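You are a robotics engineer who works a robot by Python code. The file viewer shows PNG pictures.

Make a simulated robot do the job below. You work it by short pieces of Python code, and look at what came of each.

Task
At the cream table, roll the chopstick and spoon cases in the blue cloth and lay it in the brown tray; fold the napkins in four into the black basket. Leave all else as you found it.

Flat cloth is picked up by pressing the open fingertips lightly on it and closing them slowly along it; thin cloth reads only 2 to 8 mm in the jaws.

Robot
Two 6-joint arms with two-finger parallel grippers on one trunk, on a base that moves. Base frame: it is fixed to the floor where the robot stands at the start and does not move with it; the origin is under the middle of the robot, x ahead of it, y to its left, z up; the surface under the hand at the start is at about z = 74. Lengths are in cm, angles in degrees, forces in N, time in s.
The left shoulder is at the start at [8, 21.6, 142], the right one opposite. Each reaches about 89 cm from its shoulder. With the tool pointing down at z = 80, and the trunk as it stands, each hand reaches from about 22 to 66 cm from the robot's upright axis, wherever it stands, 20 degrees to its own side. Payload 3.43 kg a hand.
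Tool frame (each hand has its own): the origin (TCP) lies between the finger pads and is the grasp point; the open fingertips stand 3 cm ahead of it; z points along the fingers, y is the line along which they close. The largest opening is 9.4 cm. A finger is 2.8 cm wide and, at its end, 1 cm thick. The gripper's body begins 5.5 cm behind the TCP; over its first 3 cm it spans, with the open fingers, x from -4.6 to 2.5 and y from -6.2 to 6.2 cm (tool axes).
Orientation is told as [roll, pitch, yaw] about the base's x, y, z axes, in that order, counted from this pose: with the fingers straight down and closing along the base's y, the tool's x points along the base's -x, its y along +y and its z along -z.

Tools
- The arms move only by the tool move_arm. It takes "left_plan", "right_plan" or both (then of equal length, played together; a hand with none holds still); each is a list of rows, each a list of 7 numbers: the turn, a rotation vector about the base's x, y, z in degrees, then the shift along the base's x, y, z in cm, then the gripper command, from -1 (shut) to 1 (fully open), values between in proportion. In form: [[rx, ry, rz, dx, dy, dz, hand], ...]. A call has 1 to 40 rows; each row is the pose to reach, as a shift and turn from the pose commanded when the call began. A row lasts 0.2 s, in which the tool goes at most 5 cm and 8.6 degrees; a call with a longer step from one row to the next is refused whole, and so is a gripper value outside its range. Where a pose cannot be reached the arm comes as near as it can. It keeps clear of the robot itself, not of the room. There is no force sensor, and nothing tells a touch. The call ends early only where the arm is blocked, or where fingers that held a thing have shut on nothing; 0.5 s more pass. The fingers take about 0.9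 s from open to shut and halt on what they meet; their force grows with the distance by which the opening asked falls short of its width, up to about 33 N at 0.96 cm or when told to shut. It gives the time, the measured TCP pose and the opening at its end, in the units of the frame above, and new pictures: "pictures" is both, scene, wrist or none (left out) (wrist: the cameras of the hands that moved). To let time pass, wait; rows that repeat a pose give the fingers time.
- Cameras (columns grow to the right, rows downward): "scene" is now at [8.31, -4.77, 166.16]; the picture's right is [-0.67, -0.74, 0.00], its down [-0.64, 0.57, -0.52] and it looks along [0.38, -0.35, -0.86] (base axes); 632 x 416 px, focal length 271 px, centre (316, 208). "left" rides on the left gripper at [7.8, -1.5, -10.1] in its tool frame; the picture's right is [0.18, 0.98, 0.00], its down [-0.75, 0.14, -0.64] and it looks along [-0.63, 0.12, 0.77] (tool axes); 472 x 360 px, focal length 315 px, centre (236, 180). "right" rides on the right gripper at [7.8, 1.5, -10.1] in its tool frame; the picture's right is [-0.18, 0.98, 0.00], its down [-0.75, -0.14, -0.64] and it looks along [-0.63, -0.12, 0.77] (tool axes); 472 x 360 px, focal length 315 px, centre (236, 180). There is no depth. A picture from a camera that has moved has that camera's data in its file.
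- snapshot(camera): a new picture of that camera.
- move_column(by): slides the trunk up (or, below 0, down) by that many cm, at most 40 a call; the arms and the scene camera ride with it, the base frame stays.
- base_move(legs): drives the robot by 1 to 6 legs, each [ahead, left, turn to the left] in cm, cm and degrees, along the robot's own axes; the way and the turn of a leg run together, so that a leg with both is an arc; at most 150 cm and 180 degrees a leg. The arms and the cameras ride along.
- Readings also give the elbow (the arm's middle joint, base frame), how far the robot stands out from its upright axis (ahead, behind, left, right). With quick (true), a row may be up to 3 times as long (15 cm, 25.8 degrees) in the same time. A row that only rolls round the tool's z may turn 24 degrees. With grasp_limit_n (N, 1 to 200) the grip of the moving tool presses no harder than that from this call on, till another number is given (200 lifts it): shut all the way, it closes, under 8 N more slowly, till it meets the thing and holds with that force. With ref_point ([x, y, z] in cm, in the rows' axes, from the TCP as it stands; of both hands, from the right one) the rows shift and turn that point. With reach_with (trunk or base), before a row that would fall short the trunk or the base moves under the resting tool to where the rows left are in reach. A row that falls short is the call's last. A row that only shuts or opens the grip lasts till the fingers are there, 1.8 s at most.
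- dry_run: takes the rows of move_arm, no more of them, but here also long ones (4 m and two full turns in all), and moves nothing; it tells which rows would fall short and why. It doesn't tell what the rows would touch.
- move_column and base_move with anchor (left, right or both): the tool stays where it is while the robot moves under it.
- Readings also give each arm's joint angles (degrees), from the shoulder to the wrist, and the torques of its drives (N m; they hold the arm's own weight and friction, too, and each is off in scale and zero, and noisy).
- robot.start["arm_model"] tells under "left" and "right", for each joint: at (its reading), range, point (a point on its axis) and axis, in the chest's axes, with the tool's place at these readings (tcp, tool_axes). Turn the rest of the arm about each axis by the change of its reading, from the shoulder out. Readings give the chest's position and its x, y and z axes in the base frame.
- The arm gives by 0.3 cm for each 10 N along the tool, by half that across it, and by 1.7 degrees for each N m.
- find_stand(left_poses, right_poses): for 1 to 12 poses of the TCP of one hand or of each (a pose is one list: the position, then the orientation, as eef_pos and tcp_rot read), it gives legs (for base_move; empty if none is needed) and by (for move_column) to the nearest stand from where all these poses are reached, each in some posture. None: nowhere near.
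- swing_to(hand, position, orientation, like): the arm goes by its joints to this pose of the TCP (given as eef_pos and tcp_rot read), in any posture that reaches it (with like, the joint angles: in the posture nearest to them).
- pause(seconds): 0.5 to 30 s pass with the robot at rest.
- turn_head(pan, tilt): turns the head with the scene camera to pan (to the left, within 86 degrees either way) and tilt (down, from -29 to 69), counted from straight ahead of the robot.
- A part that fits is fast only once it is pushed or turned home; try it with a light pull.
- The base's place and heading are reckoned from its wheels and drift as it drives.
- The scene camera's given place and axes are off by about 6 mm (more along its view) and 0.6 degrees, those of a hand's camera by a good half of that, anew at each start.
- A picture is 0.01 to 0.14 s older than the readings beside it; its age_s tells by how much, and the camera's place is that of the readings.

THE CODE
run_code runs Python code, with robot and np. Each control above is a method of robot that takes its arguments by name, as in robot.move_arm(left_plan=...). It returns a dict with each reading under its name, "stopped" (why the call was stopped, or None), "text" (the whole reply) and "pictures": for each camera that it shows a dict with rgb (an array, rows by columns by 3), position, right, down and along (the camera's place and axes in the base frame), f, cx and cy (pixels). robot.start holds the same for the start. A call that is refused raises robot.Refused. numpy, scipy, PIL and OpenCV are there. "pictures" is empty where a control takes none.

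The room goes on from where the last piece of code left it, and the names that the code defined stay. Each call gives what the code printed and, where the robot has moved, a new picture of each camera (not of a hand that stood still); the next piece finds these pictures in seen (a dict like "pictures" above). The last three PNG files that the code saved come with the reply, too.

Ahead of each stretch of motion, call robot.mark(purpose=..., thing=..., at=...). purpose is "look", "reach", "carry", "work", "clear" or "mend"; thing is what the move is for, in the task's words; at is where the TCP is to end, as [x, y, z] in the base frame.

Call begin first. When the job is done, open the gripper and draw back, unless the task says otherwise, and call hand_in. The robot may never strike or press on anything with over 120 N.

Request:
begin()

```text
The code runs in /workdir/runs/start0.
time_s: 0.0
left_eef_pos: [49.08, -3.78, 98.54]
left_tcp_rot: [0.0, 0.0, 0.0]
left_opening: 9.39
left_joint angles: [-31.7, 23.0, 0.0, 90.0, 0.0, -113.0, 31.7]
left_joint torques: [0.85, 15.32, 0.04, 7.01, 0.11, -0.14, 0.2]
left_elbow: [23.0, 12.3, 110.1]
right_eef_pos: [34.77, -40.14, 94.93]
right_tcp_rot: [0.0, -0.2, -0.2]
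right_opening: 9.39
right_joint angles: [34.8, -2.5, 0.0, 117.1, 0.1, -114.5, -34.6]
right_joint torques: [0.09, 6.59, 0.46, 9.07, 0.08, -0.01, -0.1]
right_elbow: [9.7, -22.8, 105.6]
trunk travel left (down, up): [-75.1, 8.9]
robot x, y, heading: [0.15, 0.21, -0.0]
stands out: [54.0, 33.0, 31.0, 46.0]
chest position: [0.03, -0.01, 141.95]
chest axes: [[1.0, 0.0, -0.0002], [0.0, 1.0, 0.0001], [0.0002, -0.0001, 1.0]]
head pan, tilt: [-42.0, 58.8]
at 0 s; pictures: scene, right, left
```

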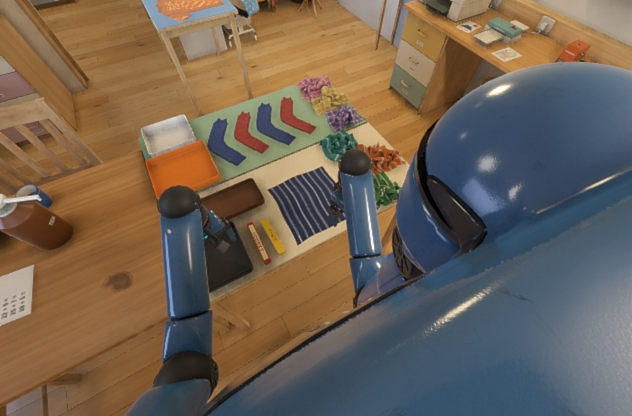

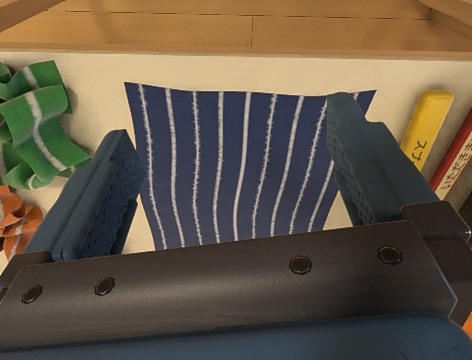

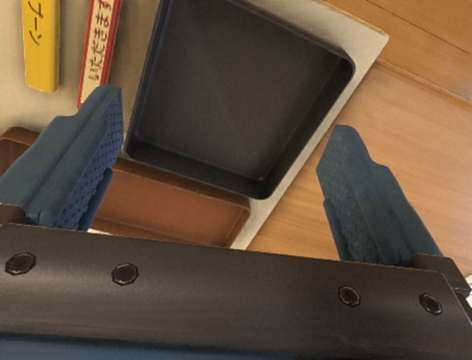

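```python
import numpy as np, cv2
from PIL import Image
s=robot.start
print(s.keys())
print(s['text'])
for k,p in s['pictures'].items():
    print(k,{a:(b if a!='rgb' else b.shape) for a,b in p.items()})
print(s['arm_model'])
im=s['pictures']['scene']['rgb']
Image.fromarray(im[60:310,120:430]).resize((1240,1000),Image.LANCZOS).save('a.png')
```

```text
dict_keys(['stopped', 'text', 'time_s', 'left_eef_pos', 'left_tcp_rot', 'left_opening', 'left_joint angles', 'left_joint torques', 'left_elbow', 'right_eef_pos', 'right_tcp_rot', 'right_opening', 'right_joint angles', 'right_joint torques', 'right_elbow', 'trunk travel left (down, up)', 'robot x, y, heading', 'stands out', 'chest position', 'chest axes', 'head pan, tilt', 'pictures', 'arm_model'])
time_s: 0.0
left_eef_pos: [49.08, -3.78, 98.54]
left_tcp_rot: [0.0, 0.0, 0.0]
left_opening: 9.39
left_joint angles: [-31.7, 23.0, 0.0, 90.0, 0.0, -113.0, 31.7]
left_joint torques: [0.85, 15.32, 0.04, 7.01, 0.11, -0.14, 0.2]
left_elbow: [23.0, 12.3, 110.1]
right_eef_pos: [34.77, -40.14, 94.93]
right_tcp_rot: [0.0, -0.2, -0.2]
right_opening: 9.39
right_joint angles: [34.8, -2.5, 0.0, 117.1, 0.1, -114.5, -34.6]
right_joint torques: [0.09, 6.59, 0.46, 9.07, 0.08, -0.01, -0.1]
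right_elbow: [9.7, -22.8, 105.6]
trunk travel left (down, up): [-75.1, 8.9]
robot x, y, heading: [0.15, 0.21, -0.0]
stands out: [54.0, 33.0, 31.0, 46.0]
chest position: [0.03, -0.01, 141.95]
chest axes: [[1.0, 0.0, -0.0002], [0.0, 1.0, 0.0001], [0.0002, -0.0001, 1.0]]
head pan, tilt: [-42.0, 58.8]
scene {'position': array([  8.31,  -4.77, 166.16]), 'right': array([-6.697e-01, -7.427e-01,  1.000e-04]), 'down': array([-0.6354,  0.5729, -0.5177]), 'along': array([ 0.3844, -0.3467, -0.8556]), 'f': 271.3, 'cx': 316.0, 'cy': 208.0, 'age_s': 0.026, 'rgb': (416, 632, 3)}
right {'position': array([ 27.07, -38.59, 105.01]), 'right': array([1.873e-01, 9.823e-01, 5.000e-04]), 'down': array([ 0.751 , -0.1435,  0.6445]), 'along': array([ 0.6332, -0.1204, -0.7645]), 'f': 314.8, 'cx': 236.0, 'cy': 180.0, 'age_s': 0.031, 'rgb': (360, 472, 3)}
left {'position': array([ 41.29,  -5.22, 108.63]), 'right': array([-1.844e-01,  9.829e-01,  1.000e-04]), 'down': array([0.7532, 0.1412, 0.6424]), 'along': array([ 0.6313,  0.1185, -0.7664]), 'f': 314.8, 'cx': 236.0, 'cy': 180.0, 'age_s': 0.054, 'rgb': (360, 472, 3)}
{'left': {'at': [-31.67, 23.02, 0.0, 90.0, -0.01, -113.05, 31.67], 'range': [[-107.0, 107.0], [-66.0, 124.0], [0.0, 0.0], [2.0, 147.0], [-164.0, 164.0], [-115.0, 115.0], [-172.0, 172.0]], 'point': [[7.97, 21.58, 10.21], [7.97, 21.58, 0.02], [11.59, 19.34, -9.99], [22.94, 12.34, -31.89], [32.13, 6.67, -31.32], [49.05, -3.77, -22.87], [49.04, -3.76, -29.87]], 'axis': [[-0.0002, 0.0001, 1.0], [-0.5251, -0.851, 0.0], [0.0, 0.0, 0.0], [-0.5251, -0.851, 0.0], [-0.7832, 0.4832, -0.3913], [-0.5251, -0.8511, -0.0001], [0.0001, -0.0002, 1.0]], 'slides': [False, False, False, False, False, False, False], 'tcp': [49.04, -3.76, -43.37], 'tool_axes': [[-1.0, 0.0, 0.0001], [0.0, 1.0, 0.0002], [-0.0001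, 0.0002, -1.0]]}, 'right': {'at': [34.82, -2.52, 0.0, 117.14, 0.08, -114.47, -34.59], 'range': [[-107.0, 107.0], [-66.0, 124.0], [0.0, 0.0], [2.0, 147.0], [-164.0, 164.0], [-115.0, 115.0], [-172.0, 172.0]], 'point': [[7.97, -21.55, 10.21], [7.97, -21.55, 0.02], [7.58, -21.28, -10.84], [9.71, -22.75, -36.35], [18.56, -28.91, -35.48], [34.67, -40.12, -26.48], [34.69, -40.12, -33.48]], 'axis': [[0.0002, -0.0001, -1.0], [-0.5709, -0.821, 0.0], [0.0, 0.0, 0.0], [-0.5709, -0.821, 0.0], [0.7463, -0.519, 0.4168], [-0.5705, -0.8213, -0.0013], [0.0031, -0.0005, -1.0]], 'slides': [False, False, False, False, False, False, False], 'tcp': [34.73, -40.13, -46.98], 'tool_axes': [[-1.0, 0.0033, -0.0031], [0.0033, 1.0, -0.0005], [0.0031, -0.0005, -1.0]]}}
at 0 s; pictures: a.png
```

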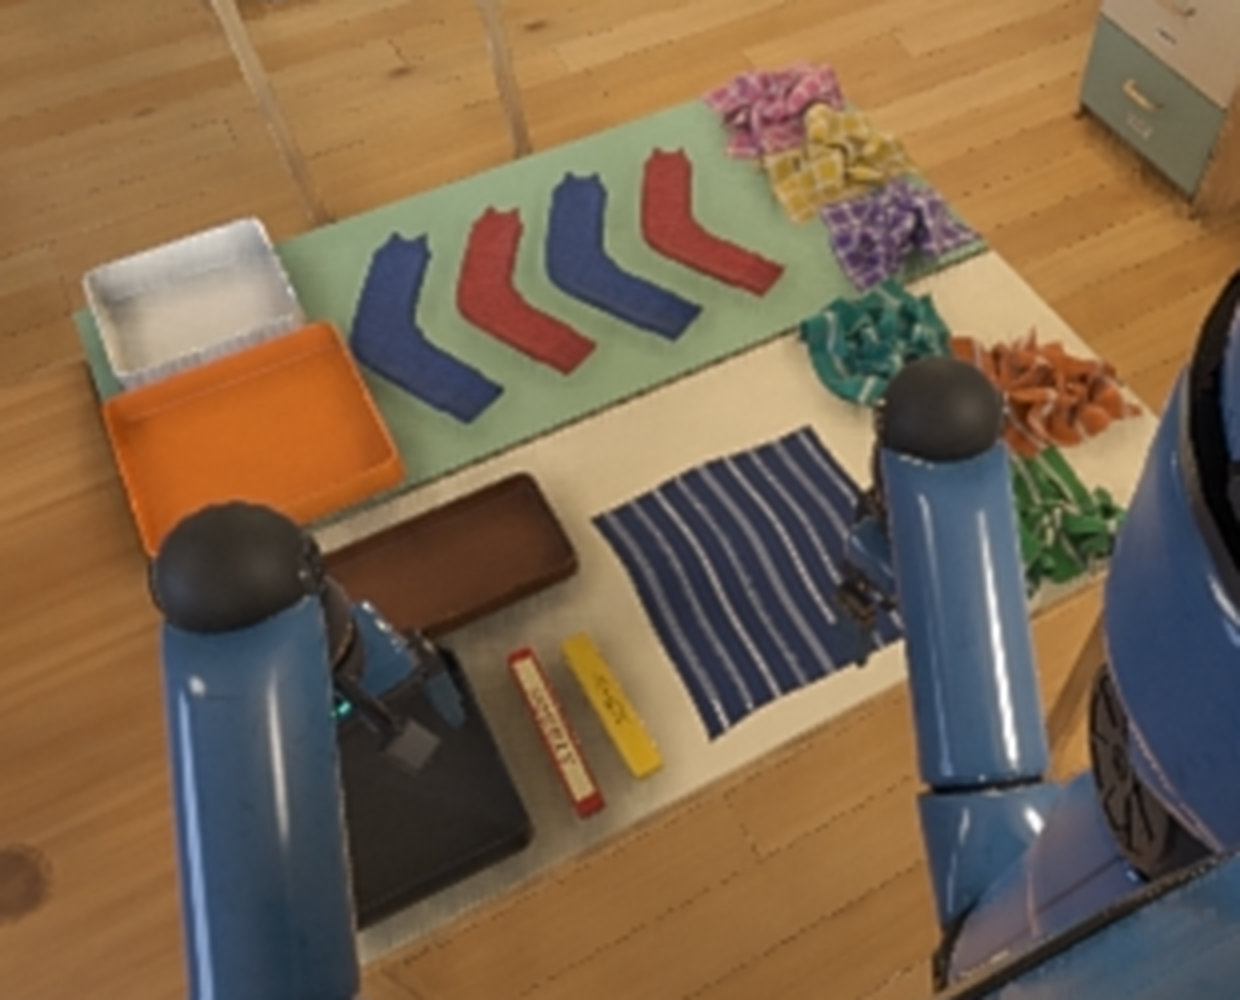

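```python
def ray(p,u,v):
    d=np.array(p['along'])+np.array(p['right'])*(u-p['cx'])/p['f']+np.array(p['down'])*(v-p['cy'])/p['f']
    return d
def unp(p,u,v,z=74):
    d=ray(p,u,v); o=np.array(p['position']); return o+d*(z-o[2])/d[2]
def proj(p,X):
    X=np.asarray(X,float)-np.array(p['position'])
    z=X@np.array(p['along'])
    return np.stack([p['cx']+p['f']*(X@np.array(p['right']))/z,p['cy']+p['f']*(X@np.array(p['down']))/z],-1)
def ortho(p,x0,x1,y0,y1,z=74,sc=8,grid=10,name=None):
    # up = +x, left=+y
    H=int((x1-x0)*sc);W=int((y1-y0)*sc)
    xs=x1-(np.arange(H)+.5)/sc; ys=y1-(np.arange(W)+.5)/sc
    X,Y=np.meshgrid(xs,ys,indexing='ij')
    P=np.stack([X,Y,np.full_like(X,z)],-1)
    uv=proj(p,P).astype(np.float32)
    dz=(P-np.array(p['position']))@np.array(p['along'])
    out=cv2.remap(np.ascontiguousarray(p['rgb']),uv[...,0]-.5,uv[...,1]-.5,cv2.INTER_CUBIC)
    out[dz<0]=0
    if grid:
        ov=out.copy()
        for x in np.arange(np.ceil(x0/grid)*grid,x1,grid):
            r=int((x1-x)*sc);cv2.line(ov,(0,r),(W,r),(255,255,255),1)
        for y in np.arange(np.ceil(y0/grid)*grid,y1,grid):
            c=int((y1-y)*sc);cv2.line(ov,(c,0),(c,H),(255,255,255),1)
        out=cv2.addWeighted(out,.75,ov,.25,0)
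        for x in np.arange(np.ceil(x0/grid)*grid,x1,grid):
            r=int((x1-x)*sc);cv2.putText(out,'%d'%x,(2,r-2),0,.45,(0,255,255),1)
        for y in np.arange(np.ceil(y0/grid)*grid,y1,grid):
            c=int((y1-y)*sc);cv2.putText(out,'%d'%y,(c+2,12),0,.45,(0,255,255),1)
    if name: Image.fromarray(out).save(name)
    return out
ortho(s['pictures']['scene'],0,130,-110,40,name='a.png');
ortho(s['pictures']['right'],10,70,-80,0,sc=12,name='b.png');
ortho(s['pictures']['left'],20,80,-40,30,sc=12,name='c.png');
```

```text
at 0 s; pictures: a.png, b.png, c.png
```

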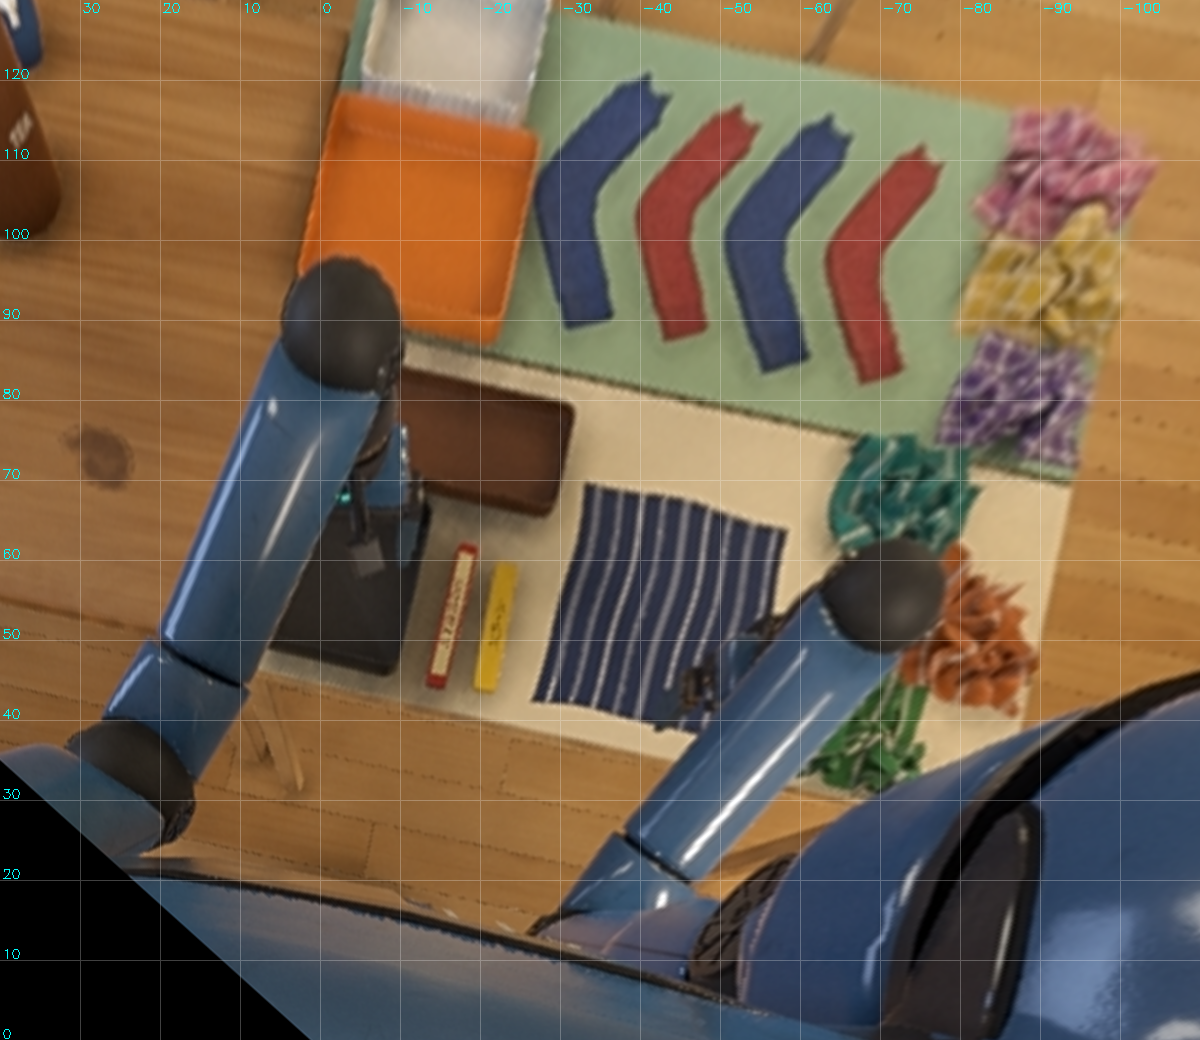

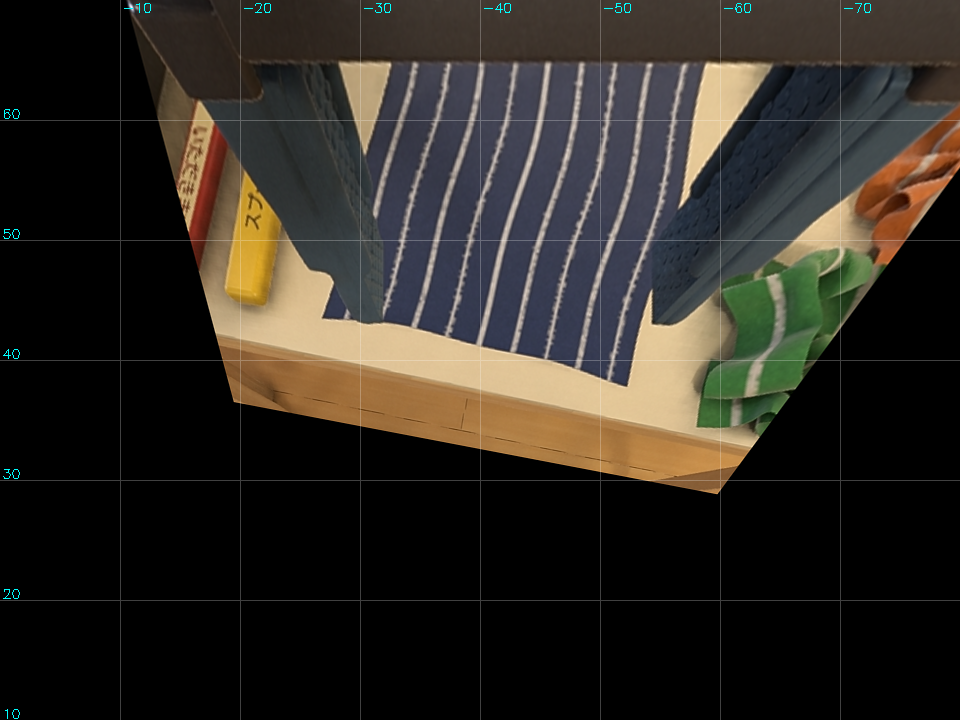

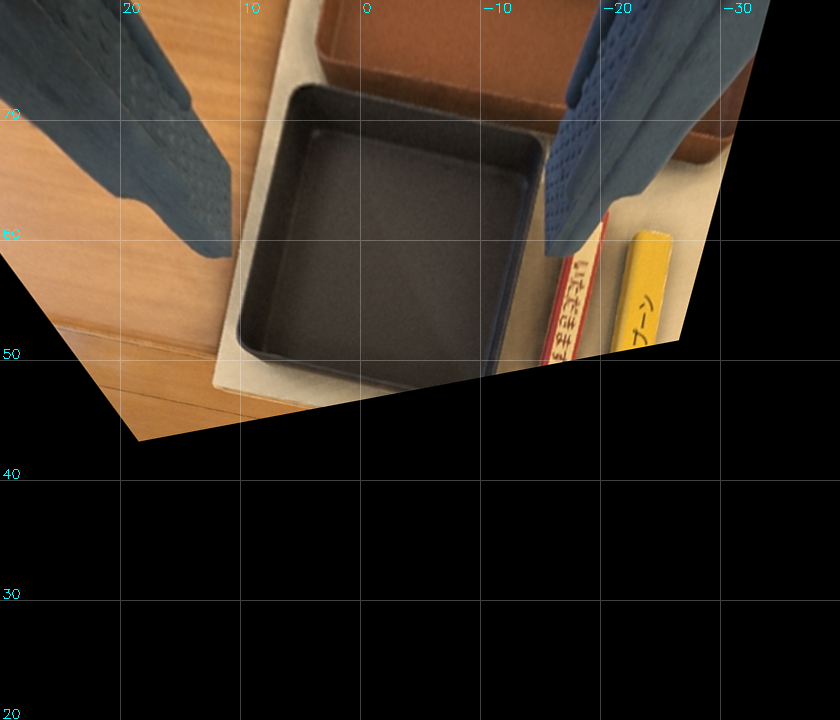

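```python
R=s['pictures']['right'];L=s['pictures']['left'];S=s['pictures']['scene']
Image.fromarray(R['rgb']).resize((1416,1080),Image.LANCZOS).save('a.png')
Image.fromarray(L['rgb']).resize((1416,1080),Image.LANCZOS).save('b.png')
for uv in [(5,50),(236,54),(465,60)]: print(unp(R,*uv))
for uv in [(388,36),(320,3),(247,246)]: print(unp(L,*uv))
print([m for m in dir(robot) if not m.startswith('_')])
```

```text
[ 32.65307474 -62.10875295  74.        ]
[ 37.15760392 -40.49960224  74.        ]
[ 41.90756773 -18.66408589  74.        ]
[47.74835836 12.04262644 74.        ]
[46.16092801  4.03605532 74.        ]
[84.20083824  4.78170161 74.        ]
['Refused', 'start']
at 0 s; pictures: a.png, b.png
```

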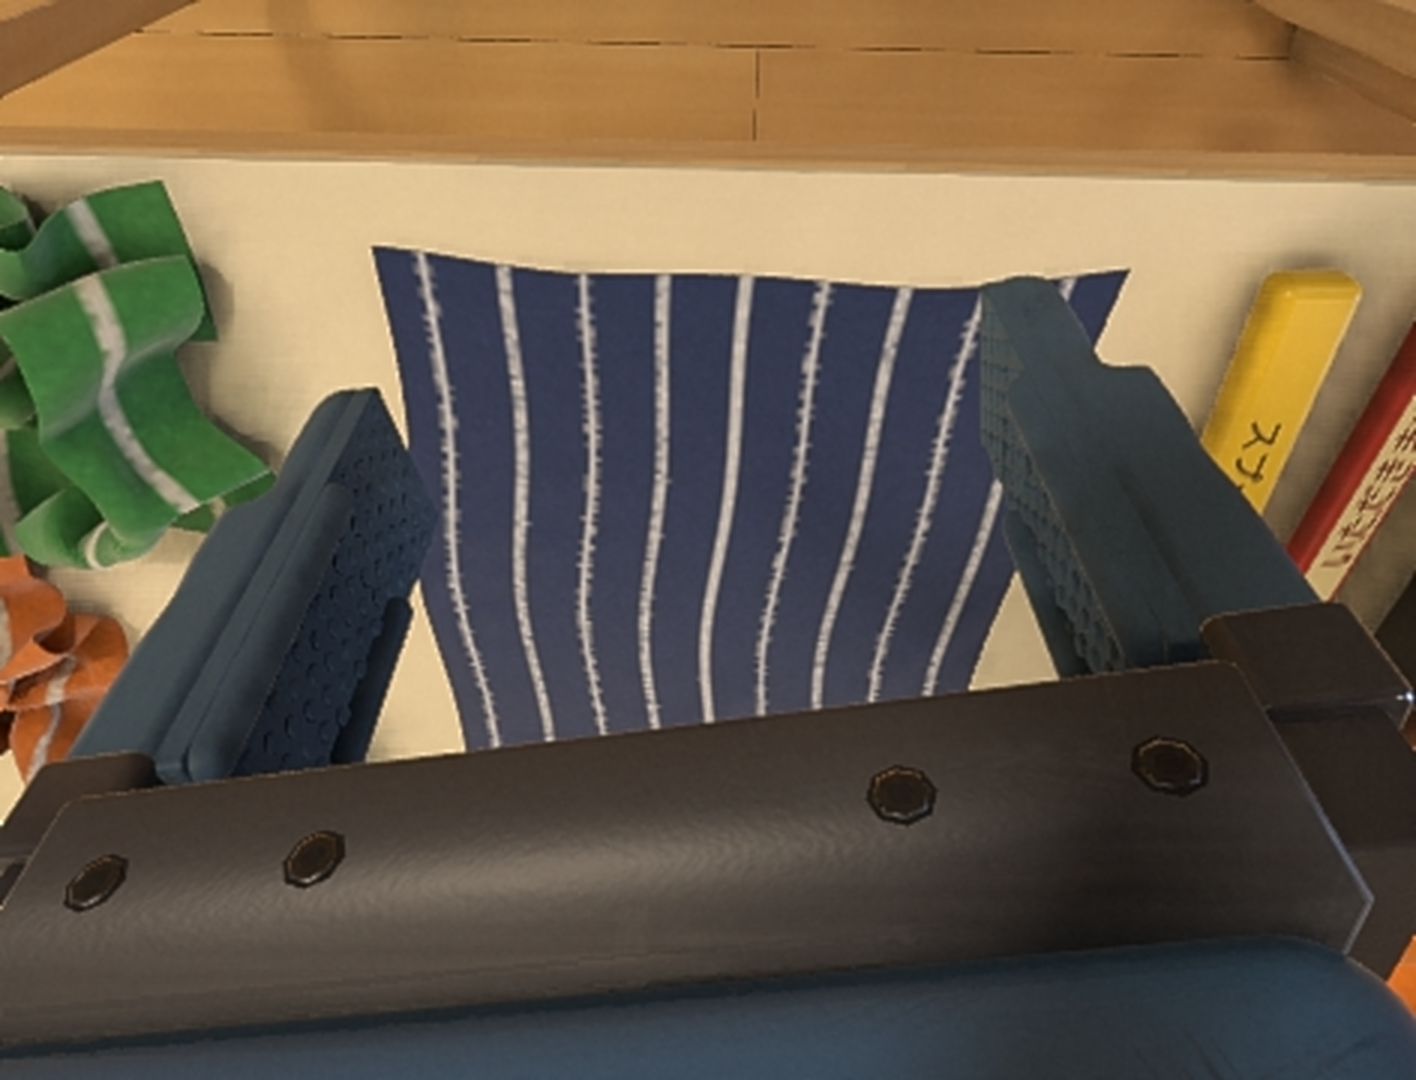

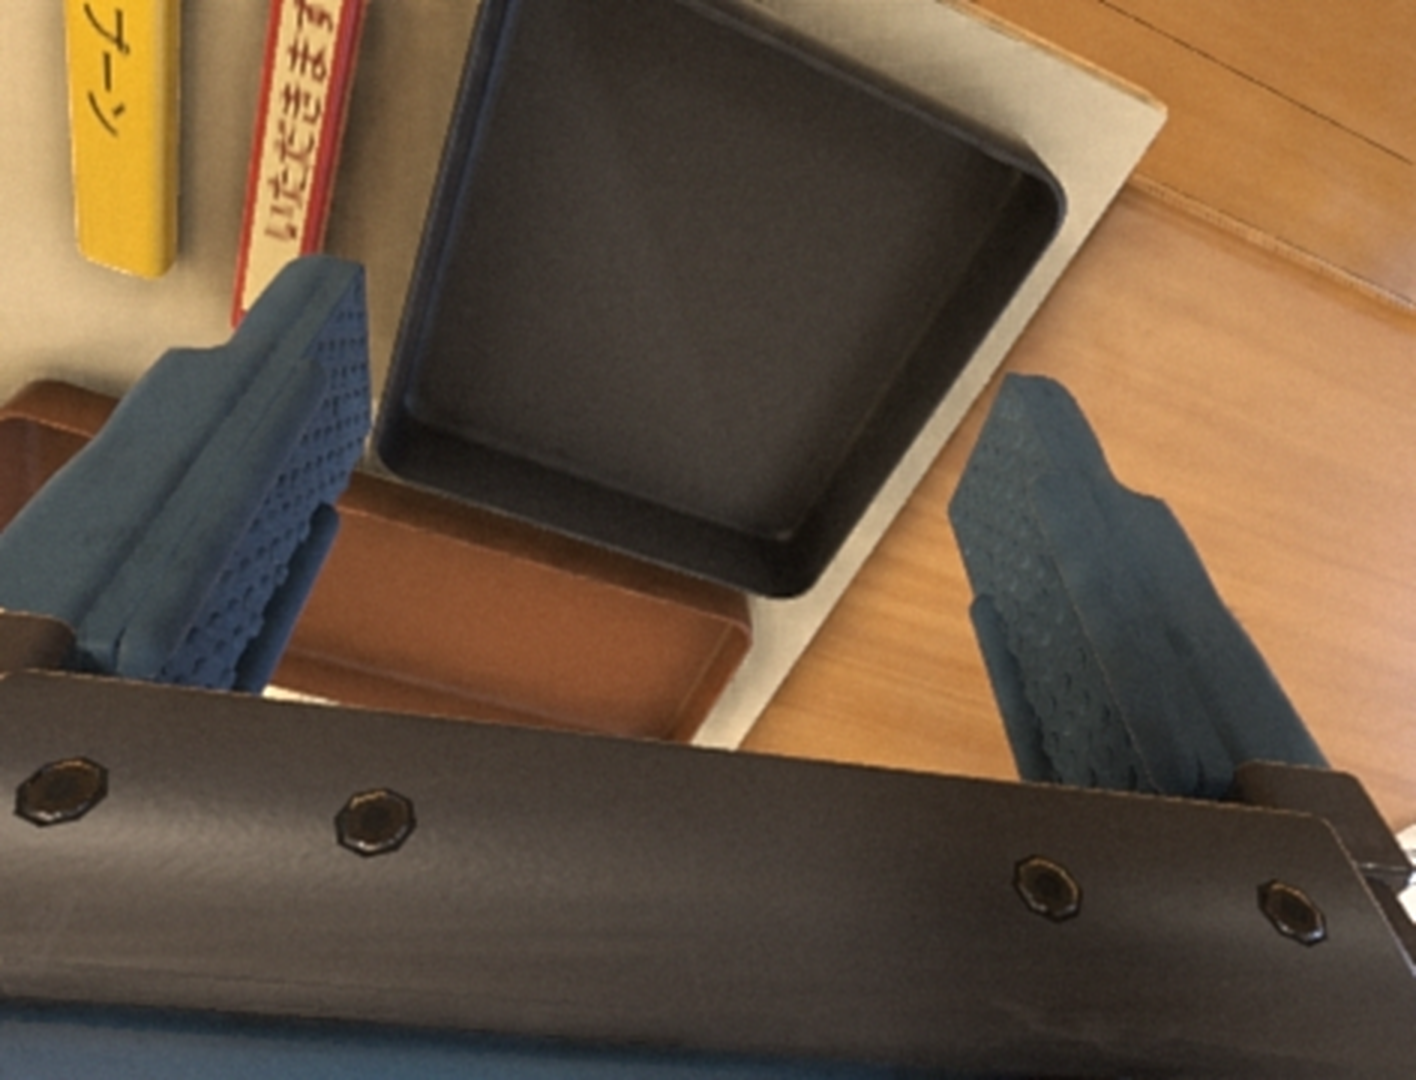

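```python
from scipy.spatial.transform import Rotation as Rot, Slerp
from scipy.optimize import least_squares
robot.mark(purpose="reach",thing="cream table",at=[42,-12,98])
r=robot.base_move(legs=[[11.4,-30.4,-12]])
print(r['text'])
r=robot.turn_head(pan=0,tilt=62)
print(r['text'])
```

```text
time_s: 2.7
left_eef_pos: [55.69, -45.79, 98.51]
left_tcp_rot: [0.1, 0.0, -11.8]
left_opening: 9.39
left_joint angles: [-31.7, 23.0, 0.0, 90.0, 0.0, -113.0, 31.7]
left_joint torques: [0.99, 15.44, -0.1, 6.63, -0.01, -0.24, 0.17]
left_elbow: [33.4, -24.6, 110.1]
right_eef_pos: [34.24, -78.45, 94.86]
right_tcp_rot: [0.1, -0.1, -12.0]
right_opening: 9.39
right_joint angles: [34.8, -2.5, 0.0, 117.1, 0.1, -114.5, -34.6]
right_joint torques: [0.17, 6.89, 0.45, 8.87, 0.14, -0.1, -0.11]
right_elbow: [13.3, -56.2, 105.6]
trunk travel left (down, up): [-75.1, 8.9]
robot x, y, heading: [8.4, -32.13, -11.7]
stands out: [54.0, 41.0, 37.0, 46.0]
chest position: [8.45, -32.13, 141.95]
chest axes: [[0.9788, -0.2046, -0.0006], [0.2046, 0.9788, 0.0014], [0.0003, -0.0015, 1.0]]
head pan, tilt: [-42.0, 58.8]
time_s: 4.2
left_eef_pos: [55.68, -45.62, 98.55]
left_tcp_rot: [0.0, 0.0, -11.8]
left_opening: 9.39
left_joint angles: [-31.7, 23.0, 0.0, 90.0, 0.0, -113.0, 31.7]
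left_joint torques: [1.01, 15.42, -0.4, 6.96, 0.09, -0.13, 0.14]
left_elbow: [33.4, -24.5, 110.1]
right_eef_pos: [34.24, -78.29, 94.94]
right_tcp_rot: [0.0, -0.2, -12.0]
right_opening: 9.39
right_joint angles: [34.8, -2.5, 0.0, 117.1, 0.1, -114.5, -34.6]
right_joint torques: [0.08, 6.61, 0.42, 9.07, 0.07, -0.02, -0.09]
right_elbow: [13.3, -56.2, 105.6]
trunk travel left (down, up): [-75.1, 8.9]
robot x, y, heading: [8.4, -32.11, -11.7]
stands out: [54.0, 41.0, 37.0, 46.0]
chest position: [8.43, -31.9, 141.95]
chest axes: [[0.9789, -0.2044, -0.0002], [0.2044, 0.9789, 0.0], [0.0002, 0.0, 1.0]]
head pan, tilt: [0.1, 62.1]
at 4 s; pictures: scene, right, left
```

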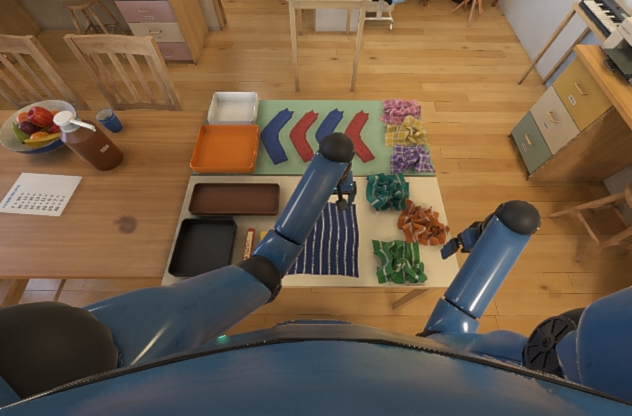

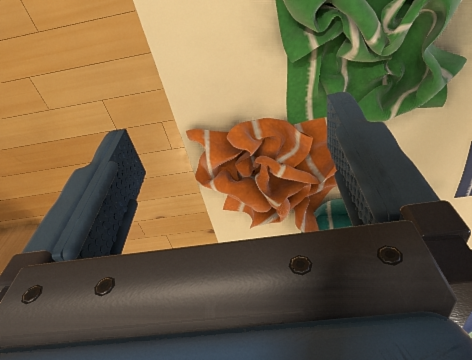

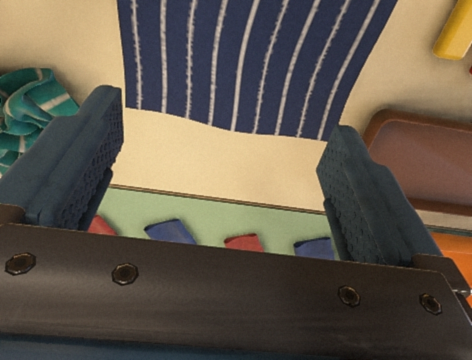

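```python
TH=-11.8; RW=Rot.from_euler('z',TH,degrees=True).as_matrix(); OW=np.array([8.4,-31.95,0])
def toW(p): return RW.T@(np.asarray(p,float)-OW)
def toB(p): return RW@np.asarray(p,float)+OW
def camW(p):
    q=dict(p); q['position']=toW(p['position'])
    for k in('right','down','along'): q[k]=RW.T@np.array(p[k])
    return q
R0=np.diag([-1.,1,-1])
def rpy2R(r): return Rot.from_euler('xyz',r,degrees=True).as_matrix()@R0
def R2rpy(R): return Rot.from_matrix(R@R0.T).as_euler('xyz',degrees=True)
last=r
def pose(h,r=None):
    r=r or last
    return toW(r[h+'_eef_pos']), RW.T@rpy2R(r[h+'_tcp_rot'])
def state(r=None):
    r=r or last
    for h in('left','right'):
        p,Rm=pose(h,r); print(h,np.round(p,2),np.round(R2rpy(Rm),1),'open',r[h+'_opening'],'q',r[h+'_joint angles'])
    print('chest',np.round(toW(r['chest position']),2),'t',r['time_s'],'stopped',r['stopped'])
state()
P0={k:camW(v) for k,v in seen.items()}
print({k:np.round(v['position'],1) for k,v in P0.items()})
ortho(P0['scene'],20,85,-55,60,sc=11,name='a.png');
ortho(P0['right'],25,75,-55,-5,sc=20,grid=5,name='b.png');
ortho(P0['left'],35,85,-30,35,sc=16,grid=5,name='c.png');
```

```text
left [49.08 -3.71 98.55] [0. 0. 0.] open 9.39 q [-31.7, 23.0, 0.0, 90.0, 0.0, -113.0, 31.7]
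right [ 34.77 -40.08  94.94] [ 0.  -0.2 -0.2] open 9.39 q [34.8, -2.5, 0.0, 117.1, 0.1, -114.5, -34.6]
chest [2.0000e-02 6.0000e-02 1.4195e+02] t 4.2 stopped None
{'scene': array([9.700e+00, 1.000e-01, 1.658e+02]), 'right': array([ 27.1, -38.5, 105. ]), 'left': array([ 41.3,  -5.1, 108.6])}
at 4 s; pictures: a.png, b.png, c.png
```

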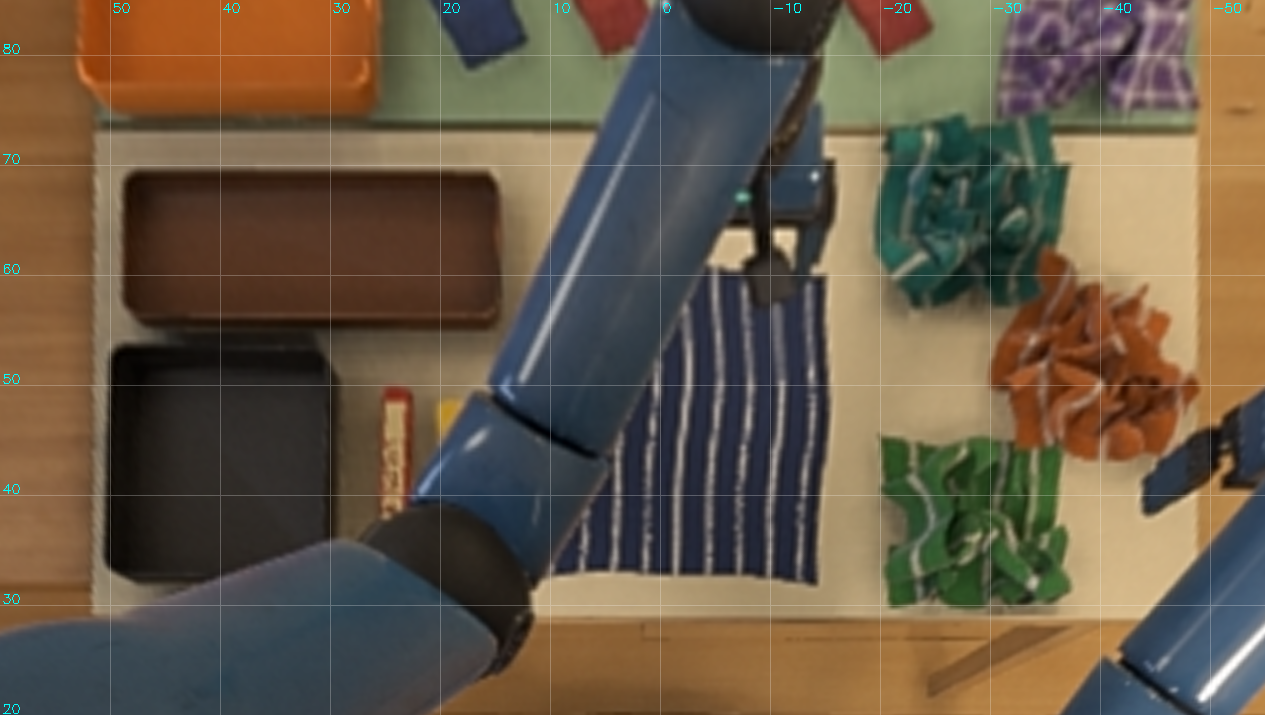

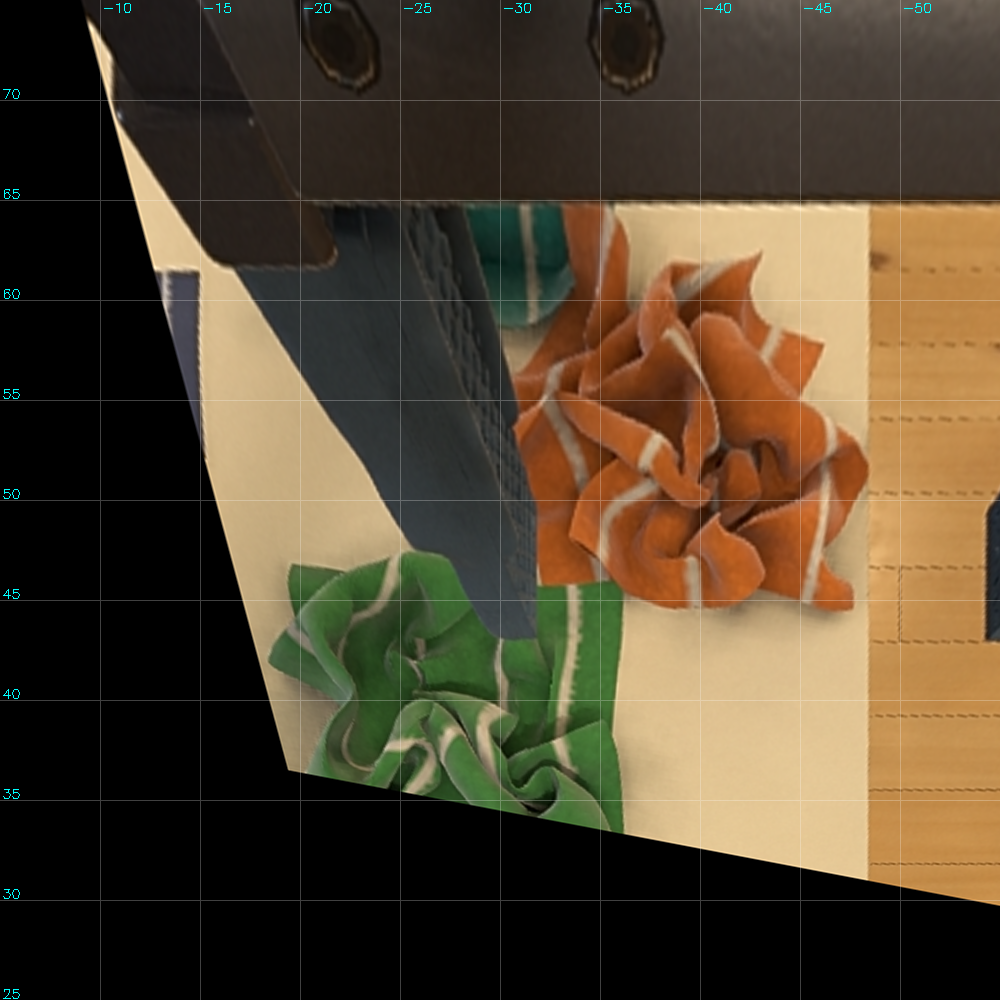

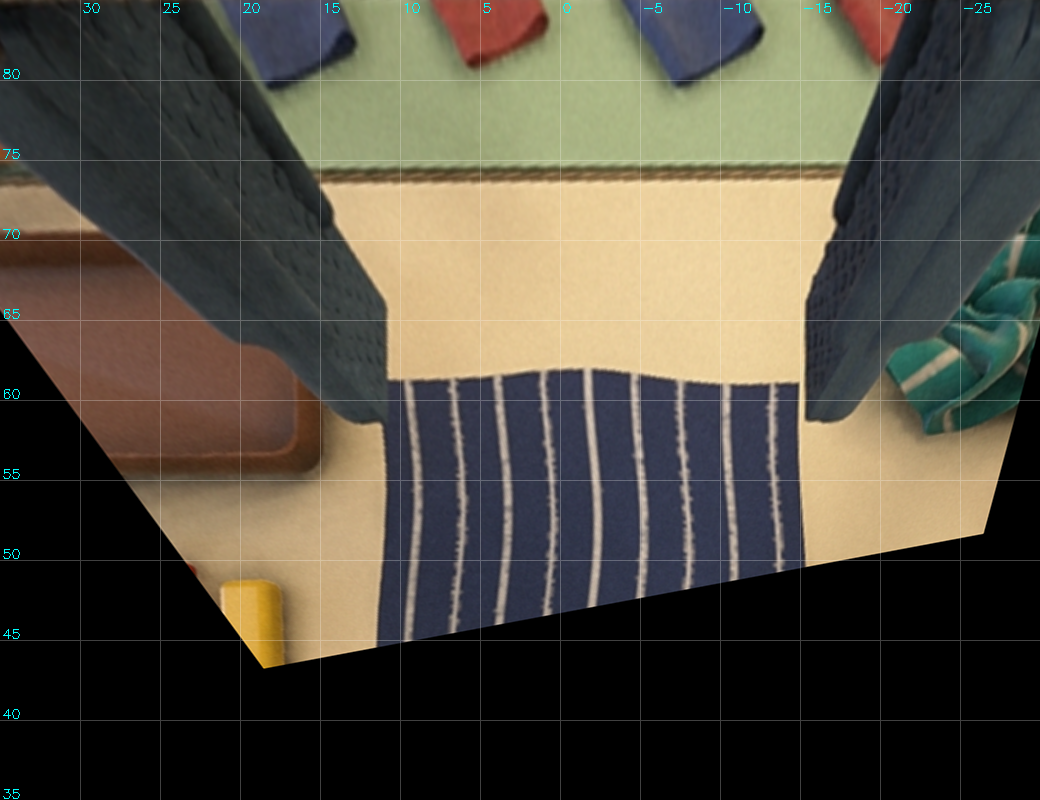

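```python
AM=s['arm_model']
def fk(h,q,cz=141.95,full=False):
    m=AM[h]; T=np.eye(4); pts=[]
    for i in range(7):
        a=np.array(m['axis'][i]); p=np.array(m['point'][i])
        pts.append(T[:3,:3]@p+T[:3,3]+[0,0,cz])
        if np.linalg.norm(a)<.5: continue
        Rm=Rot.from_rotvec(a/np.linalg.norm(a)*np.radians(q[i]-m['at'][i])).as_matrix()
        A=np.eye(4);A[:3,:3]=Rm;A[:3,3]=p-Rm@p; T=T@A
    p=T[:3,:3]@np.array(m['tcp'])+T[:3,3]+[0,0,cz]; Rm=T[:3,:3]@np.array(m['tool_axes']).T
    return (p,Rm,pts) if full else (p,Rm)
IDX=[0,1,3,4,5,6]
def ik(h,p,Rm,q0=None,cz=None):
    cz=cz or last['chest position'][2]
    q0=np.array(q0 if q0 is not None else last[h+'_joint angles'],float)
    rg=np.array(AM[h]['range'])[IDX]
    def f(x):
        q=np.zeros(7);q[IDX]=x
        pp,RR=fk(h,q,cz)
        return np.r_[pp-p,Rot.from_matrix(RR@Rm.T).as_rotvec()*30]
    o=least_squares(f,np.clip(q0[IDX],rg[:,0]+.01,rg[:,1]-.01),bounds=(rg[:,0],rg[:,1]),max_nfev=40)
    q=np.zeros(7);q[IDX]=o.x
    return q,np.linalg.norm(o.fun)
def ori(yaw=0,lean=0,ldir=0):
    # yaw of the tool; lean: body leans by 'lean' degrees toward azimuth ldir (fingers point the other way)
    ax=np.array([-np.sin(np.radians(ldir)),np.cos(np.radians(ldir)),0])
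    return Rot.from_rotvec(ax*np.radians(lean)).as_matrix()@Rot.from_euler('z',yaw,degrees=True).as_matrix()@R0
CMD={h:[*pose(h),9.4] for h in('left','right')}
def sync(h):
    p,Rm=pose(h); CMD[h][0]=p; CMD[h][1]=Rm
def g2c(o): return float(np.clip(o/9.4*2-1,-1,1))
def path(h,wps,blend=True):
    # wps: list of (pos,R,opening,nrows); None keeps.  returns per-row poses, smoothed through the waypoints
    from scipy.interpolate import PchipInterpolator
    P=[CMD[h][0]];Rs=[CMD[h][1]];G=[CMD[h][2]];T=[0]
    for p,Rm,g,n in wps:
        P.append(P[-1] if p is None else np.array(p,float));Rs.append(Rs[-1] if Rm is None else Rm);G.append(G[-1] if g is None else g);T.append(T[-1]+n)
    t=np.arange(1,T[-1]+1)
    if blend:
        pos=PchipInterpolator(T,np.array(P))(t)
    else:
        pos=np.stack([np.interp(t,T,np.array(P)[:,i]) for i in range(3)],1)
    rr=Slerp(T,Rot.from_matrix(np.array(Rs)))(t).as_matrix()
    gg=np.interp(t,T,G)
    return [(pos[i],rr[i],gg[i]) for i in range(len(t))]
def rows_of(h,seq):
    p0,Rm0,_=CMD[h]; out=[]
    for p,Rm,g in seq:
        rv=RW@Rot.from_matrix(Rm@Rm0.T).as_rotvec(degrees=True)
        out.append([*map(float,rv),*map(float,RW@(p-p0)),g2c(g)])
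    return out
def steps(h,seq):
    ps=[CMD[h][0]]+[a[0] for a in seq]; Rs=[CMD[h][1]]+[a[1] for a in seq]
    d=max(np.linalg.norm(ps[i+1]-ps[i]) for i in range(len(seq)))
    a=max(np.degrees(Rot.from_matrix(Rs[i+1]@Rs[i].T).magnitude()) for i in range(len(seq)))
    return round(d,2),round(a,1)
def check(h,seq,cz=None,every=1,q=None):
    bad=[]
    for i,(p,Rm,g) in enumerate(seq):
        if i%every and i!=len(seq)-1: continue
        q,e=ik(h,p,Rm,q,cz)
        if e>.15: bad.append((i,round(e,1)))
    print(h,'rows',len(seq),'max step',steps(h,seq),'unreachable',bad,'q end',np.round(q))
    return bad
LOG=[]
def run(left=None,right=None,dry=False,**kw):
    global last
    seqs={h:list(q) for h,q in(('left',left),('right',right)) if q is not None}
    n=max(len(q) for q in seqs.values())
    for h in seqs: seqs[h]+= [seqs[h][-1]]*(n-len(seqs[h]))
    if dry:
        d=robot.dry_run(**{h+'_plan':rows_of(h,q[:40]) for h,q in seqs.items()}); print(d['text']); return d
    for i in range(0,n,40):
        r=robot.move_arm(**{h+'_plan':rows_of(h,q[i:i+40]) for h,q in seqs.items()},**kw)
        last=r; LOG.append(r['text'])
        for h,q in seqs.items(): CMD[h]=list(q[i:i+40][-1])
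        err={h:np.round(pose(h)[0]-CMD[h][0],2) for h in seqs}
        if r['stopped'] or max(np.linalg.norm(e) for e in err.values())>1.0:
            print('!! ',r['text']); print(err); raise RuntimeError('stopped or short')
    print('t',r['time_s'],{h:(np.round(pose(h)[0],2).tolist(),'err',err[h].tolist(),'open',r[h+'_opening']) for h in seqs},'cz',r['chest position'][2])
    return r
def mark(p,t,at): robot.mark(purpose=p,thing=t,at=[float(round(v,1)) for v in toB(at)])
def snap(c):
    r=robot.snapshot(camera=c); return camW(r['pictures'][c])
def big(p,name,k=3,box=None):
    im=p['rgb'] if box is None else p['rgb'][box[1]:box[3],box[0]:box[2]]
    Image.fromarray(im).resize((int(im.shape[1]*k),int(im.shape[0]*k)),Image.LANCZOS).save(name)
# reach map
for cz in (142,135):
  for z in (77,85,92,100):
    ok=[x for x in range(24,76,2) if ik('left',np.array([x,10,z]),ori(-90),cz=cz)[1]<.15]
    print(cz,z,ok[:1],ok[-1:])
# where the cases are, from the start pictures
PS={k:camW(v) for k,v in s['pictures'].items()}
a=ortho(PS['left'],27,55,12,34,z=75.5,sc=20,grid=2);b=ortho(PS['right'],27,55,12,34,z=75.5,sc=20,grid=2);c=ortho(PS['scene'],27,55,12,34,z=75.5,sc=20,grid=2);d=ortho(P0['left'],27,55,12,34,z=75.5,sc=20,grid=2)
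Image.fromarray(np.hstack([a,b,c,d])).save('a.png')
```

```text
142 77 [24] [58]
142 85 [24] [64]
142 92 [24] [68]
142 100 [56] [72]
135 77 [24] [64]
135 85 [24] [68]
135 92 [54] [70]
135 100 [64] [72]
at 4 s; pictures: a.png
```

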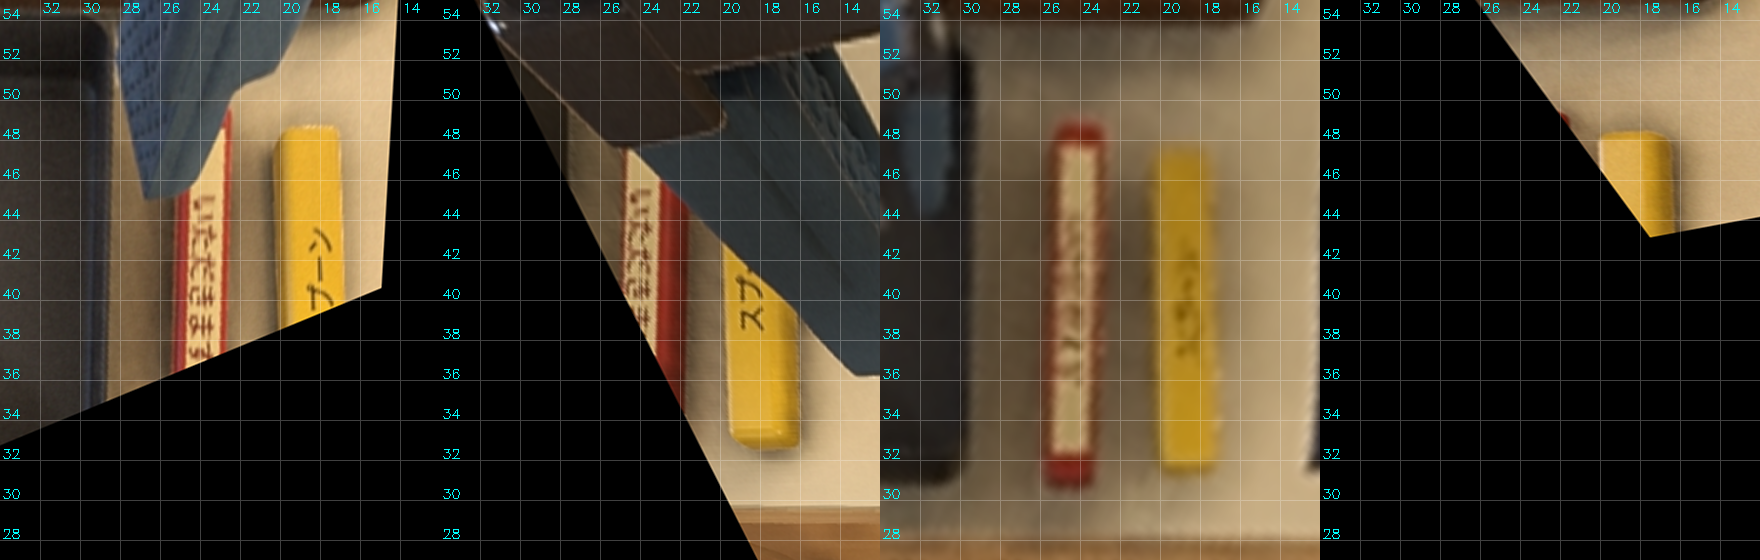

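```python
mark('reach','chopstick and spoon cases',[40.6,21.1,85])
L_=path('left',[([42,17,92],ori(0),9.4,7),([40.6,21.1,85],None,None,4)])
check('left',L_)
run(left=L_,pictures='both')
P={k:camW(v) for k,v in last['pictures'].items()}
big(P['left'],'a.png',2.5)
ortho(P['left'],27,55,8,36,z=75.6,sc=30,grid=2,name='b.png');
ortho(P['scene'],20,85,-55,60,sc=11,name='c.png');
```

```text
left rows 11 max step (np.float64(4.31), np.float64(0.0)) unreachable [(1, np.float64(0.2))] q end [ -1.  -5.   0. 101.  -0. -97.   1.]
t 7.0 {'left': ([40.57, 21.1, 84.97], 'err', [-0.03, 0.0, -0.03], 'open', 9.39)} cz 141.95
at 7 s; pictures: scene, left, a.png, b.png, c.png
```

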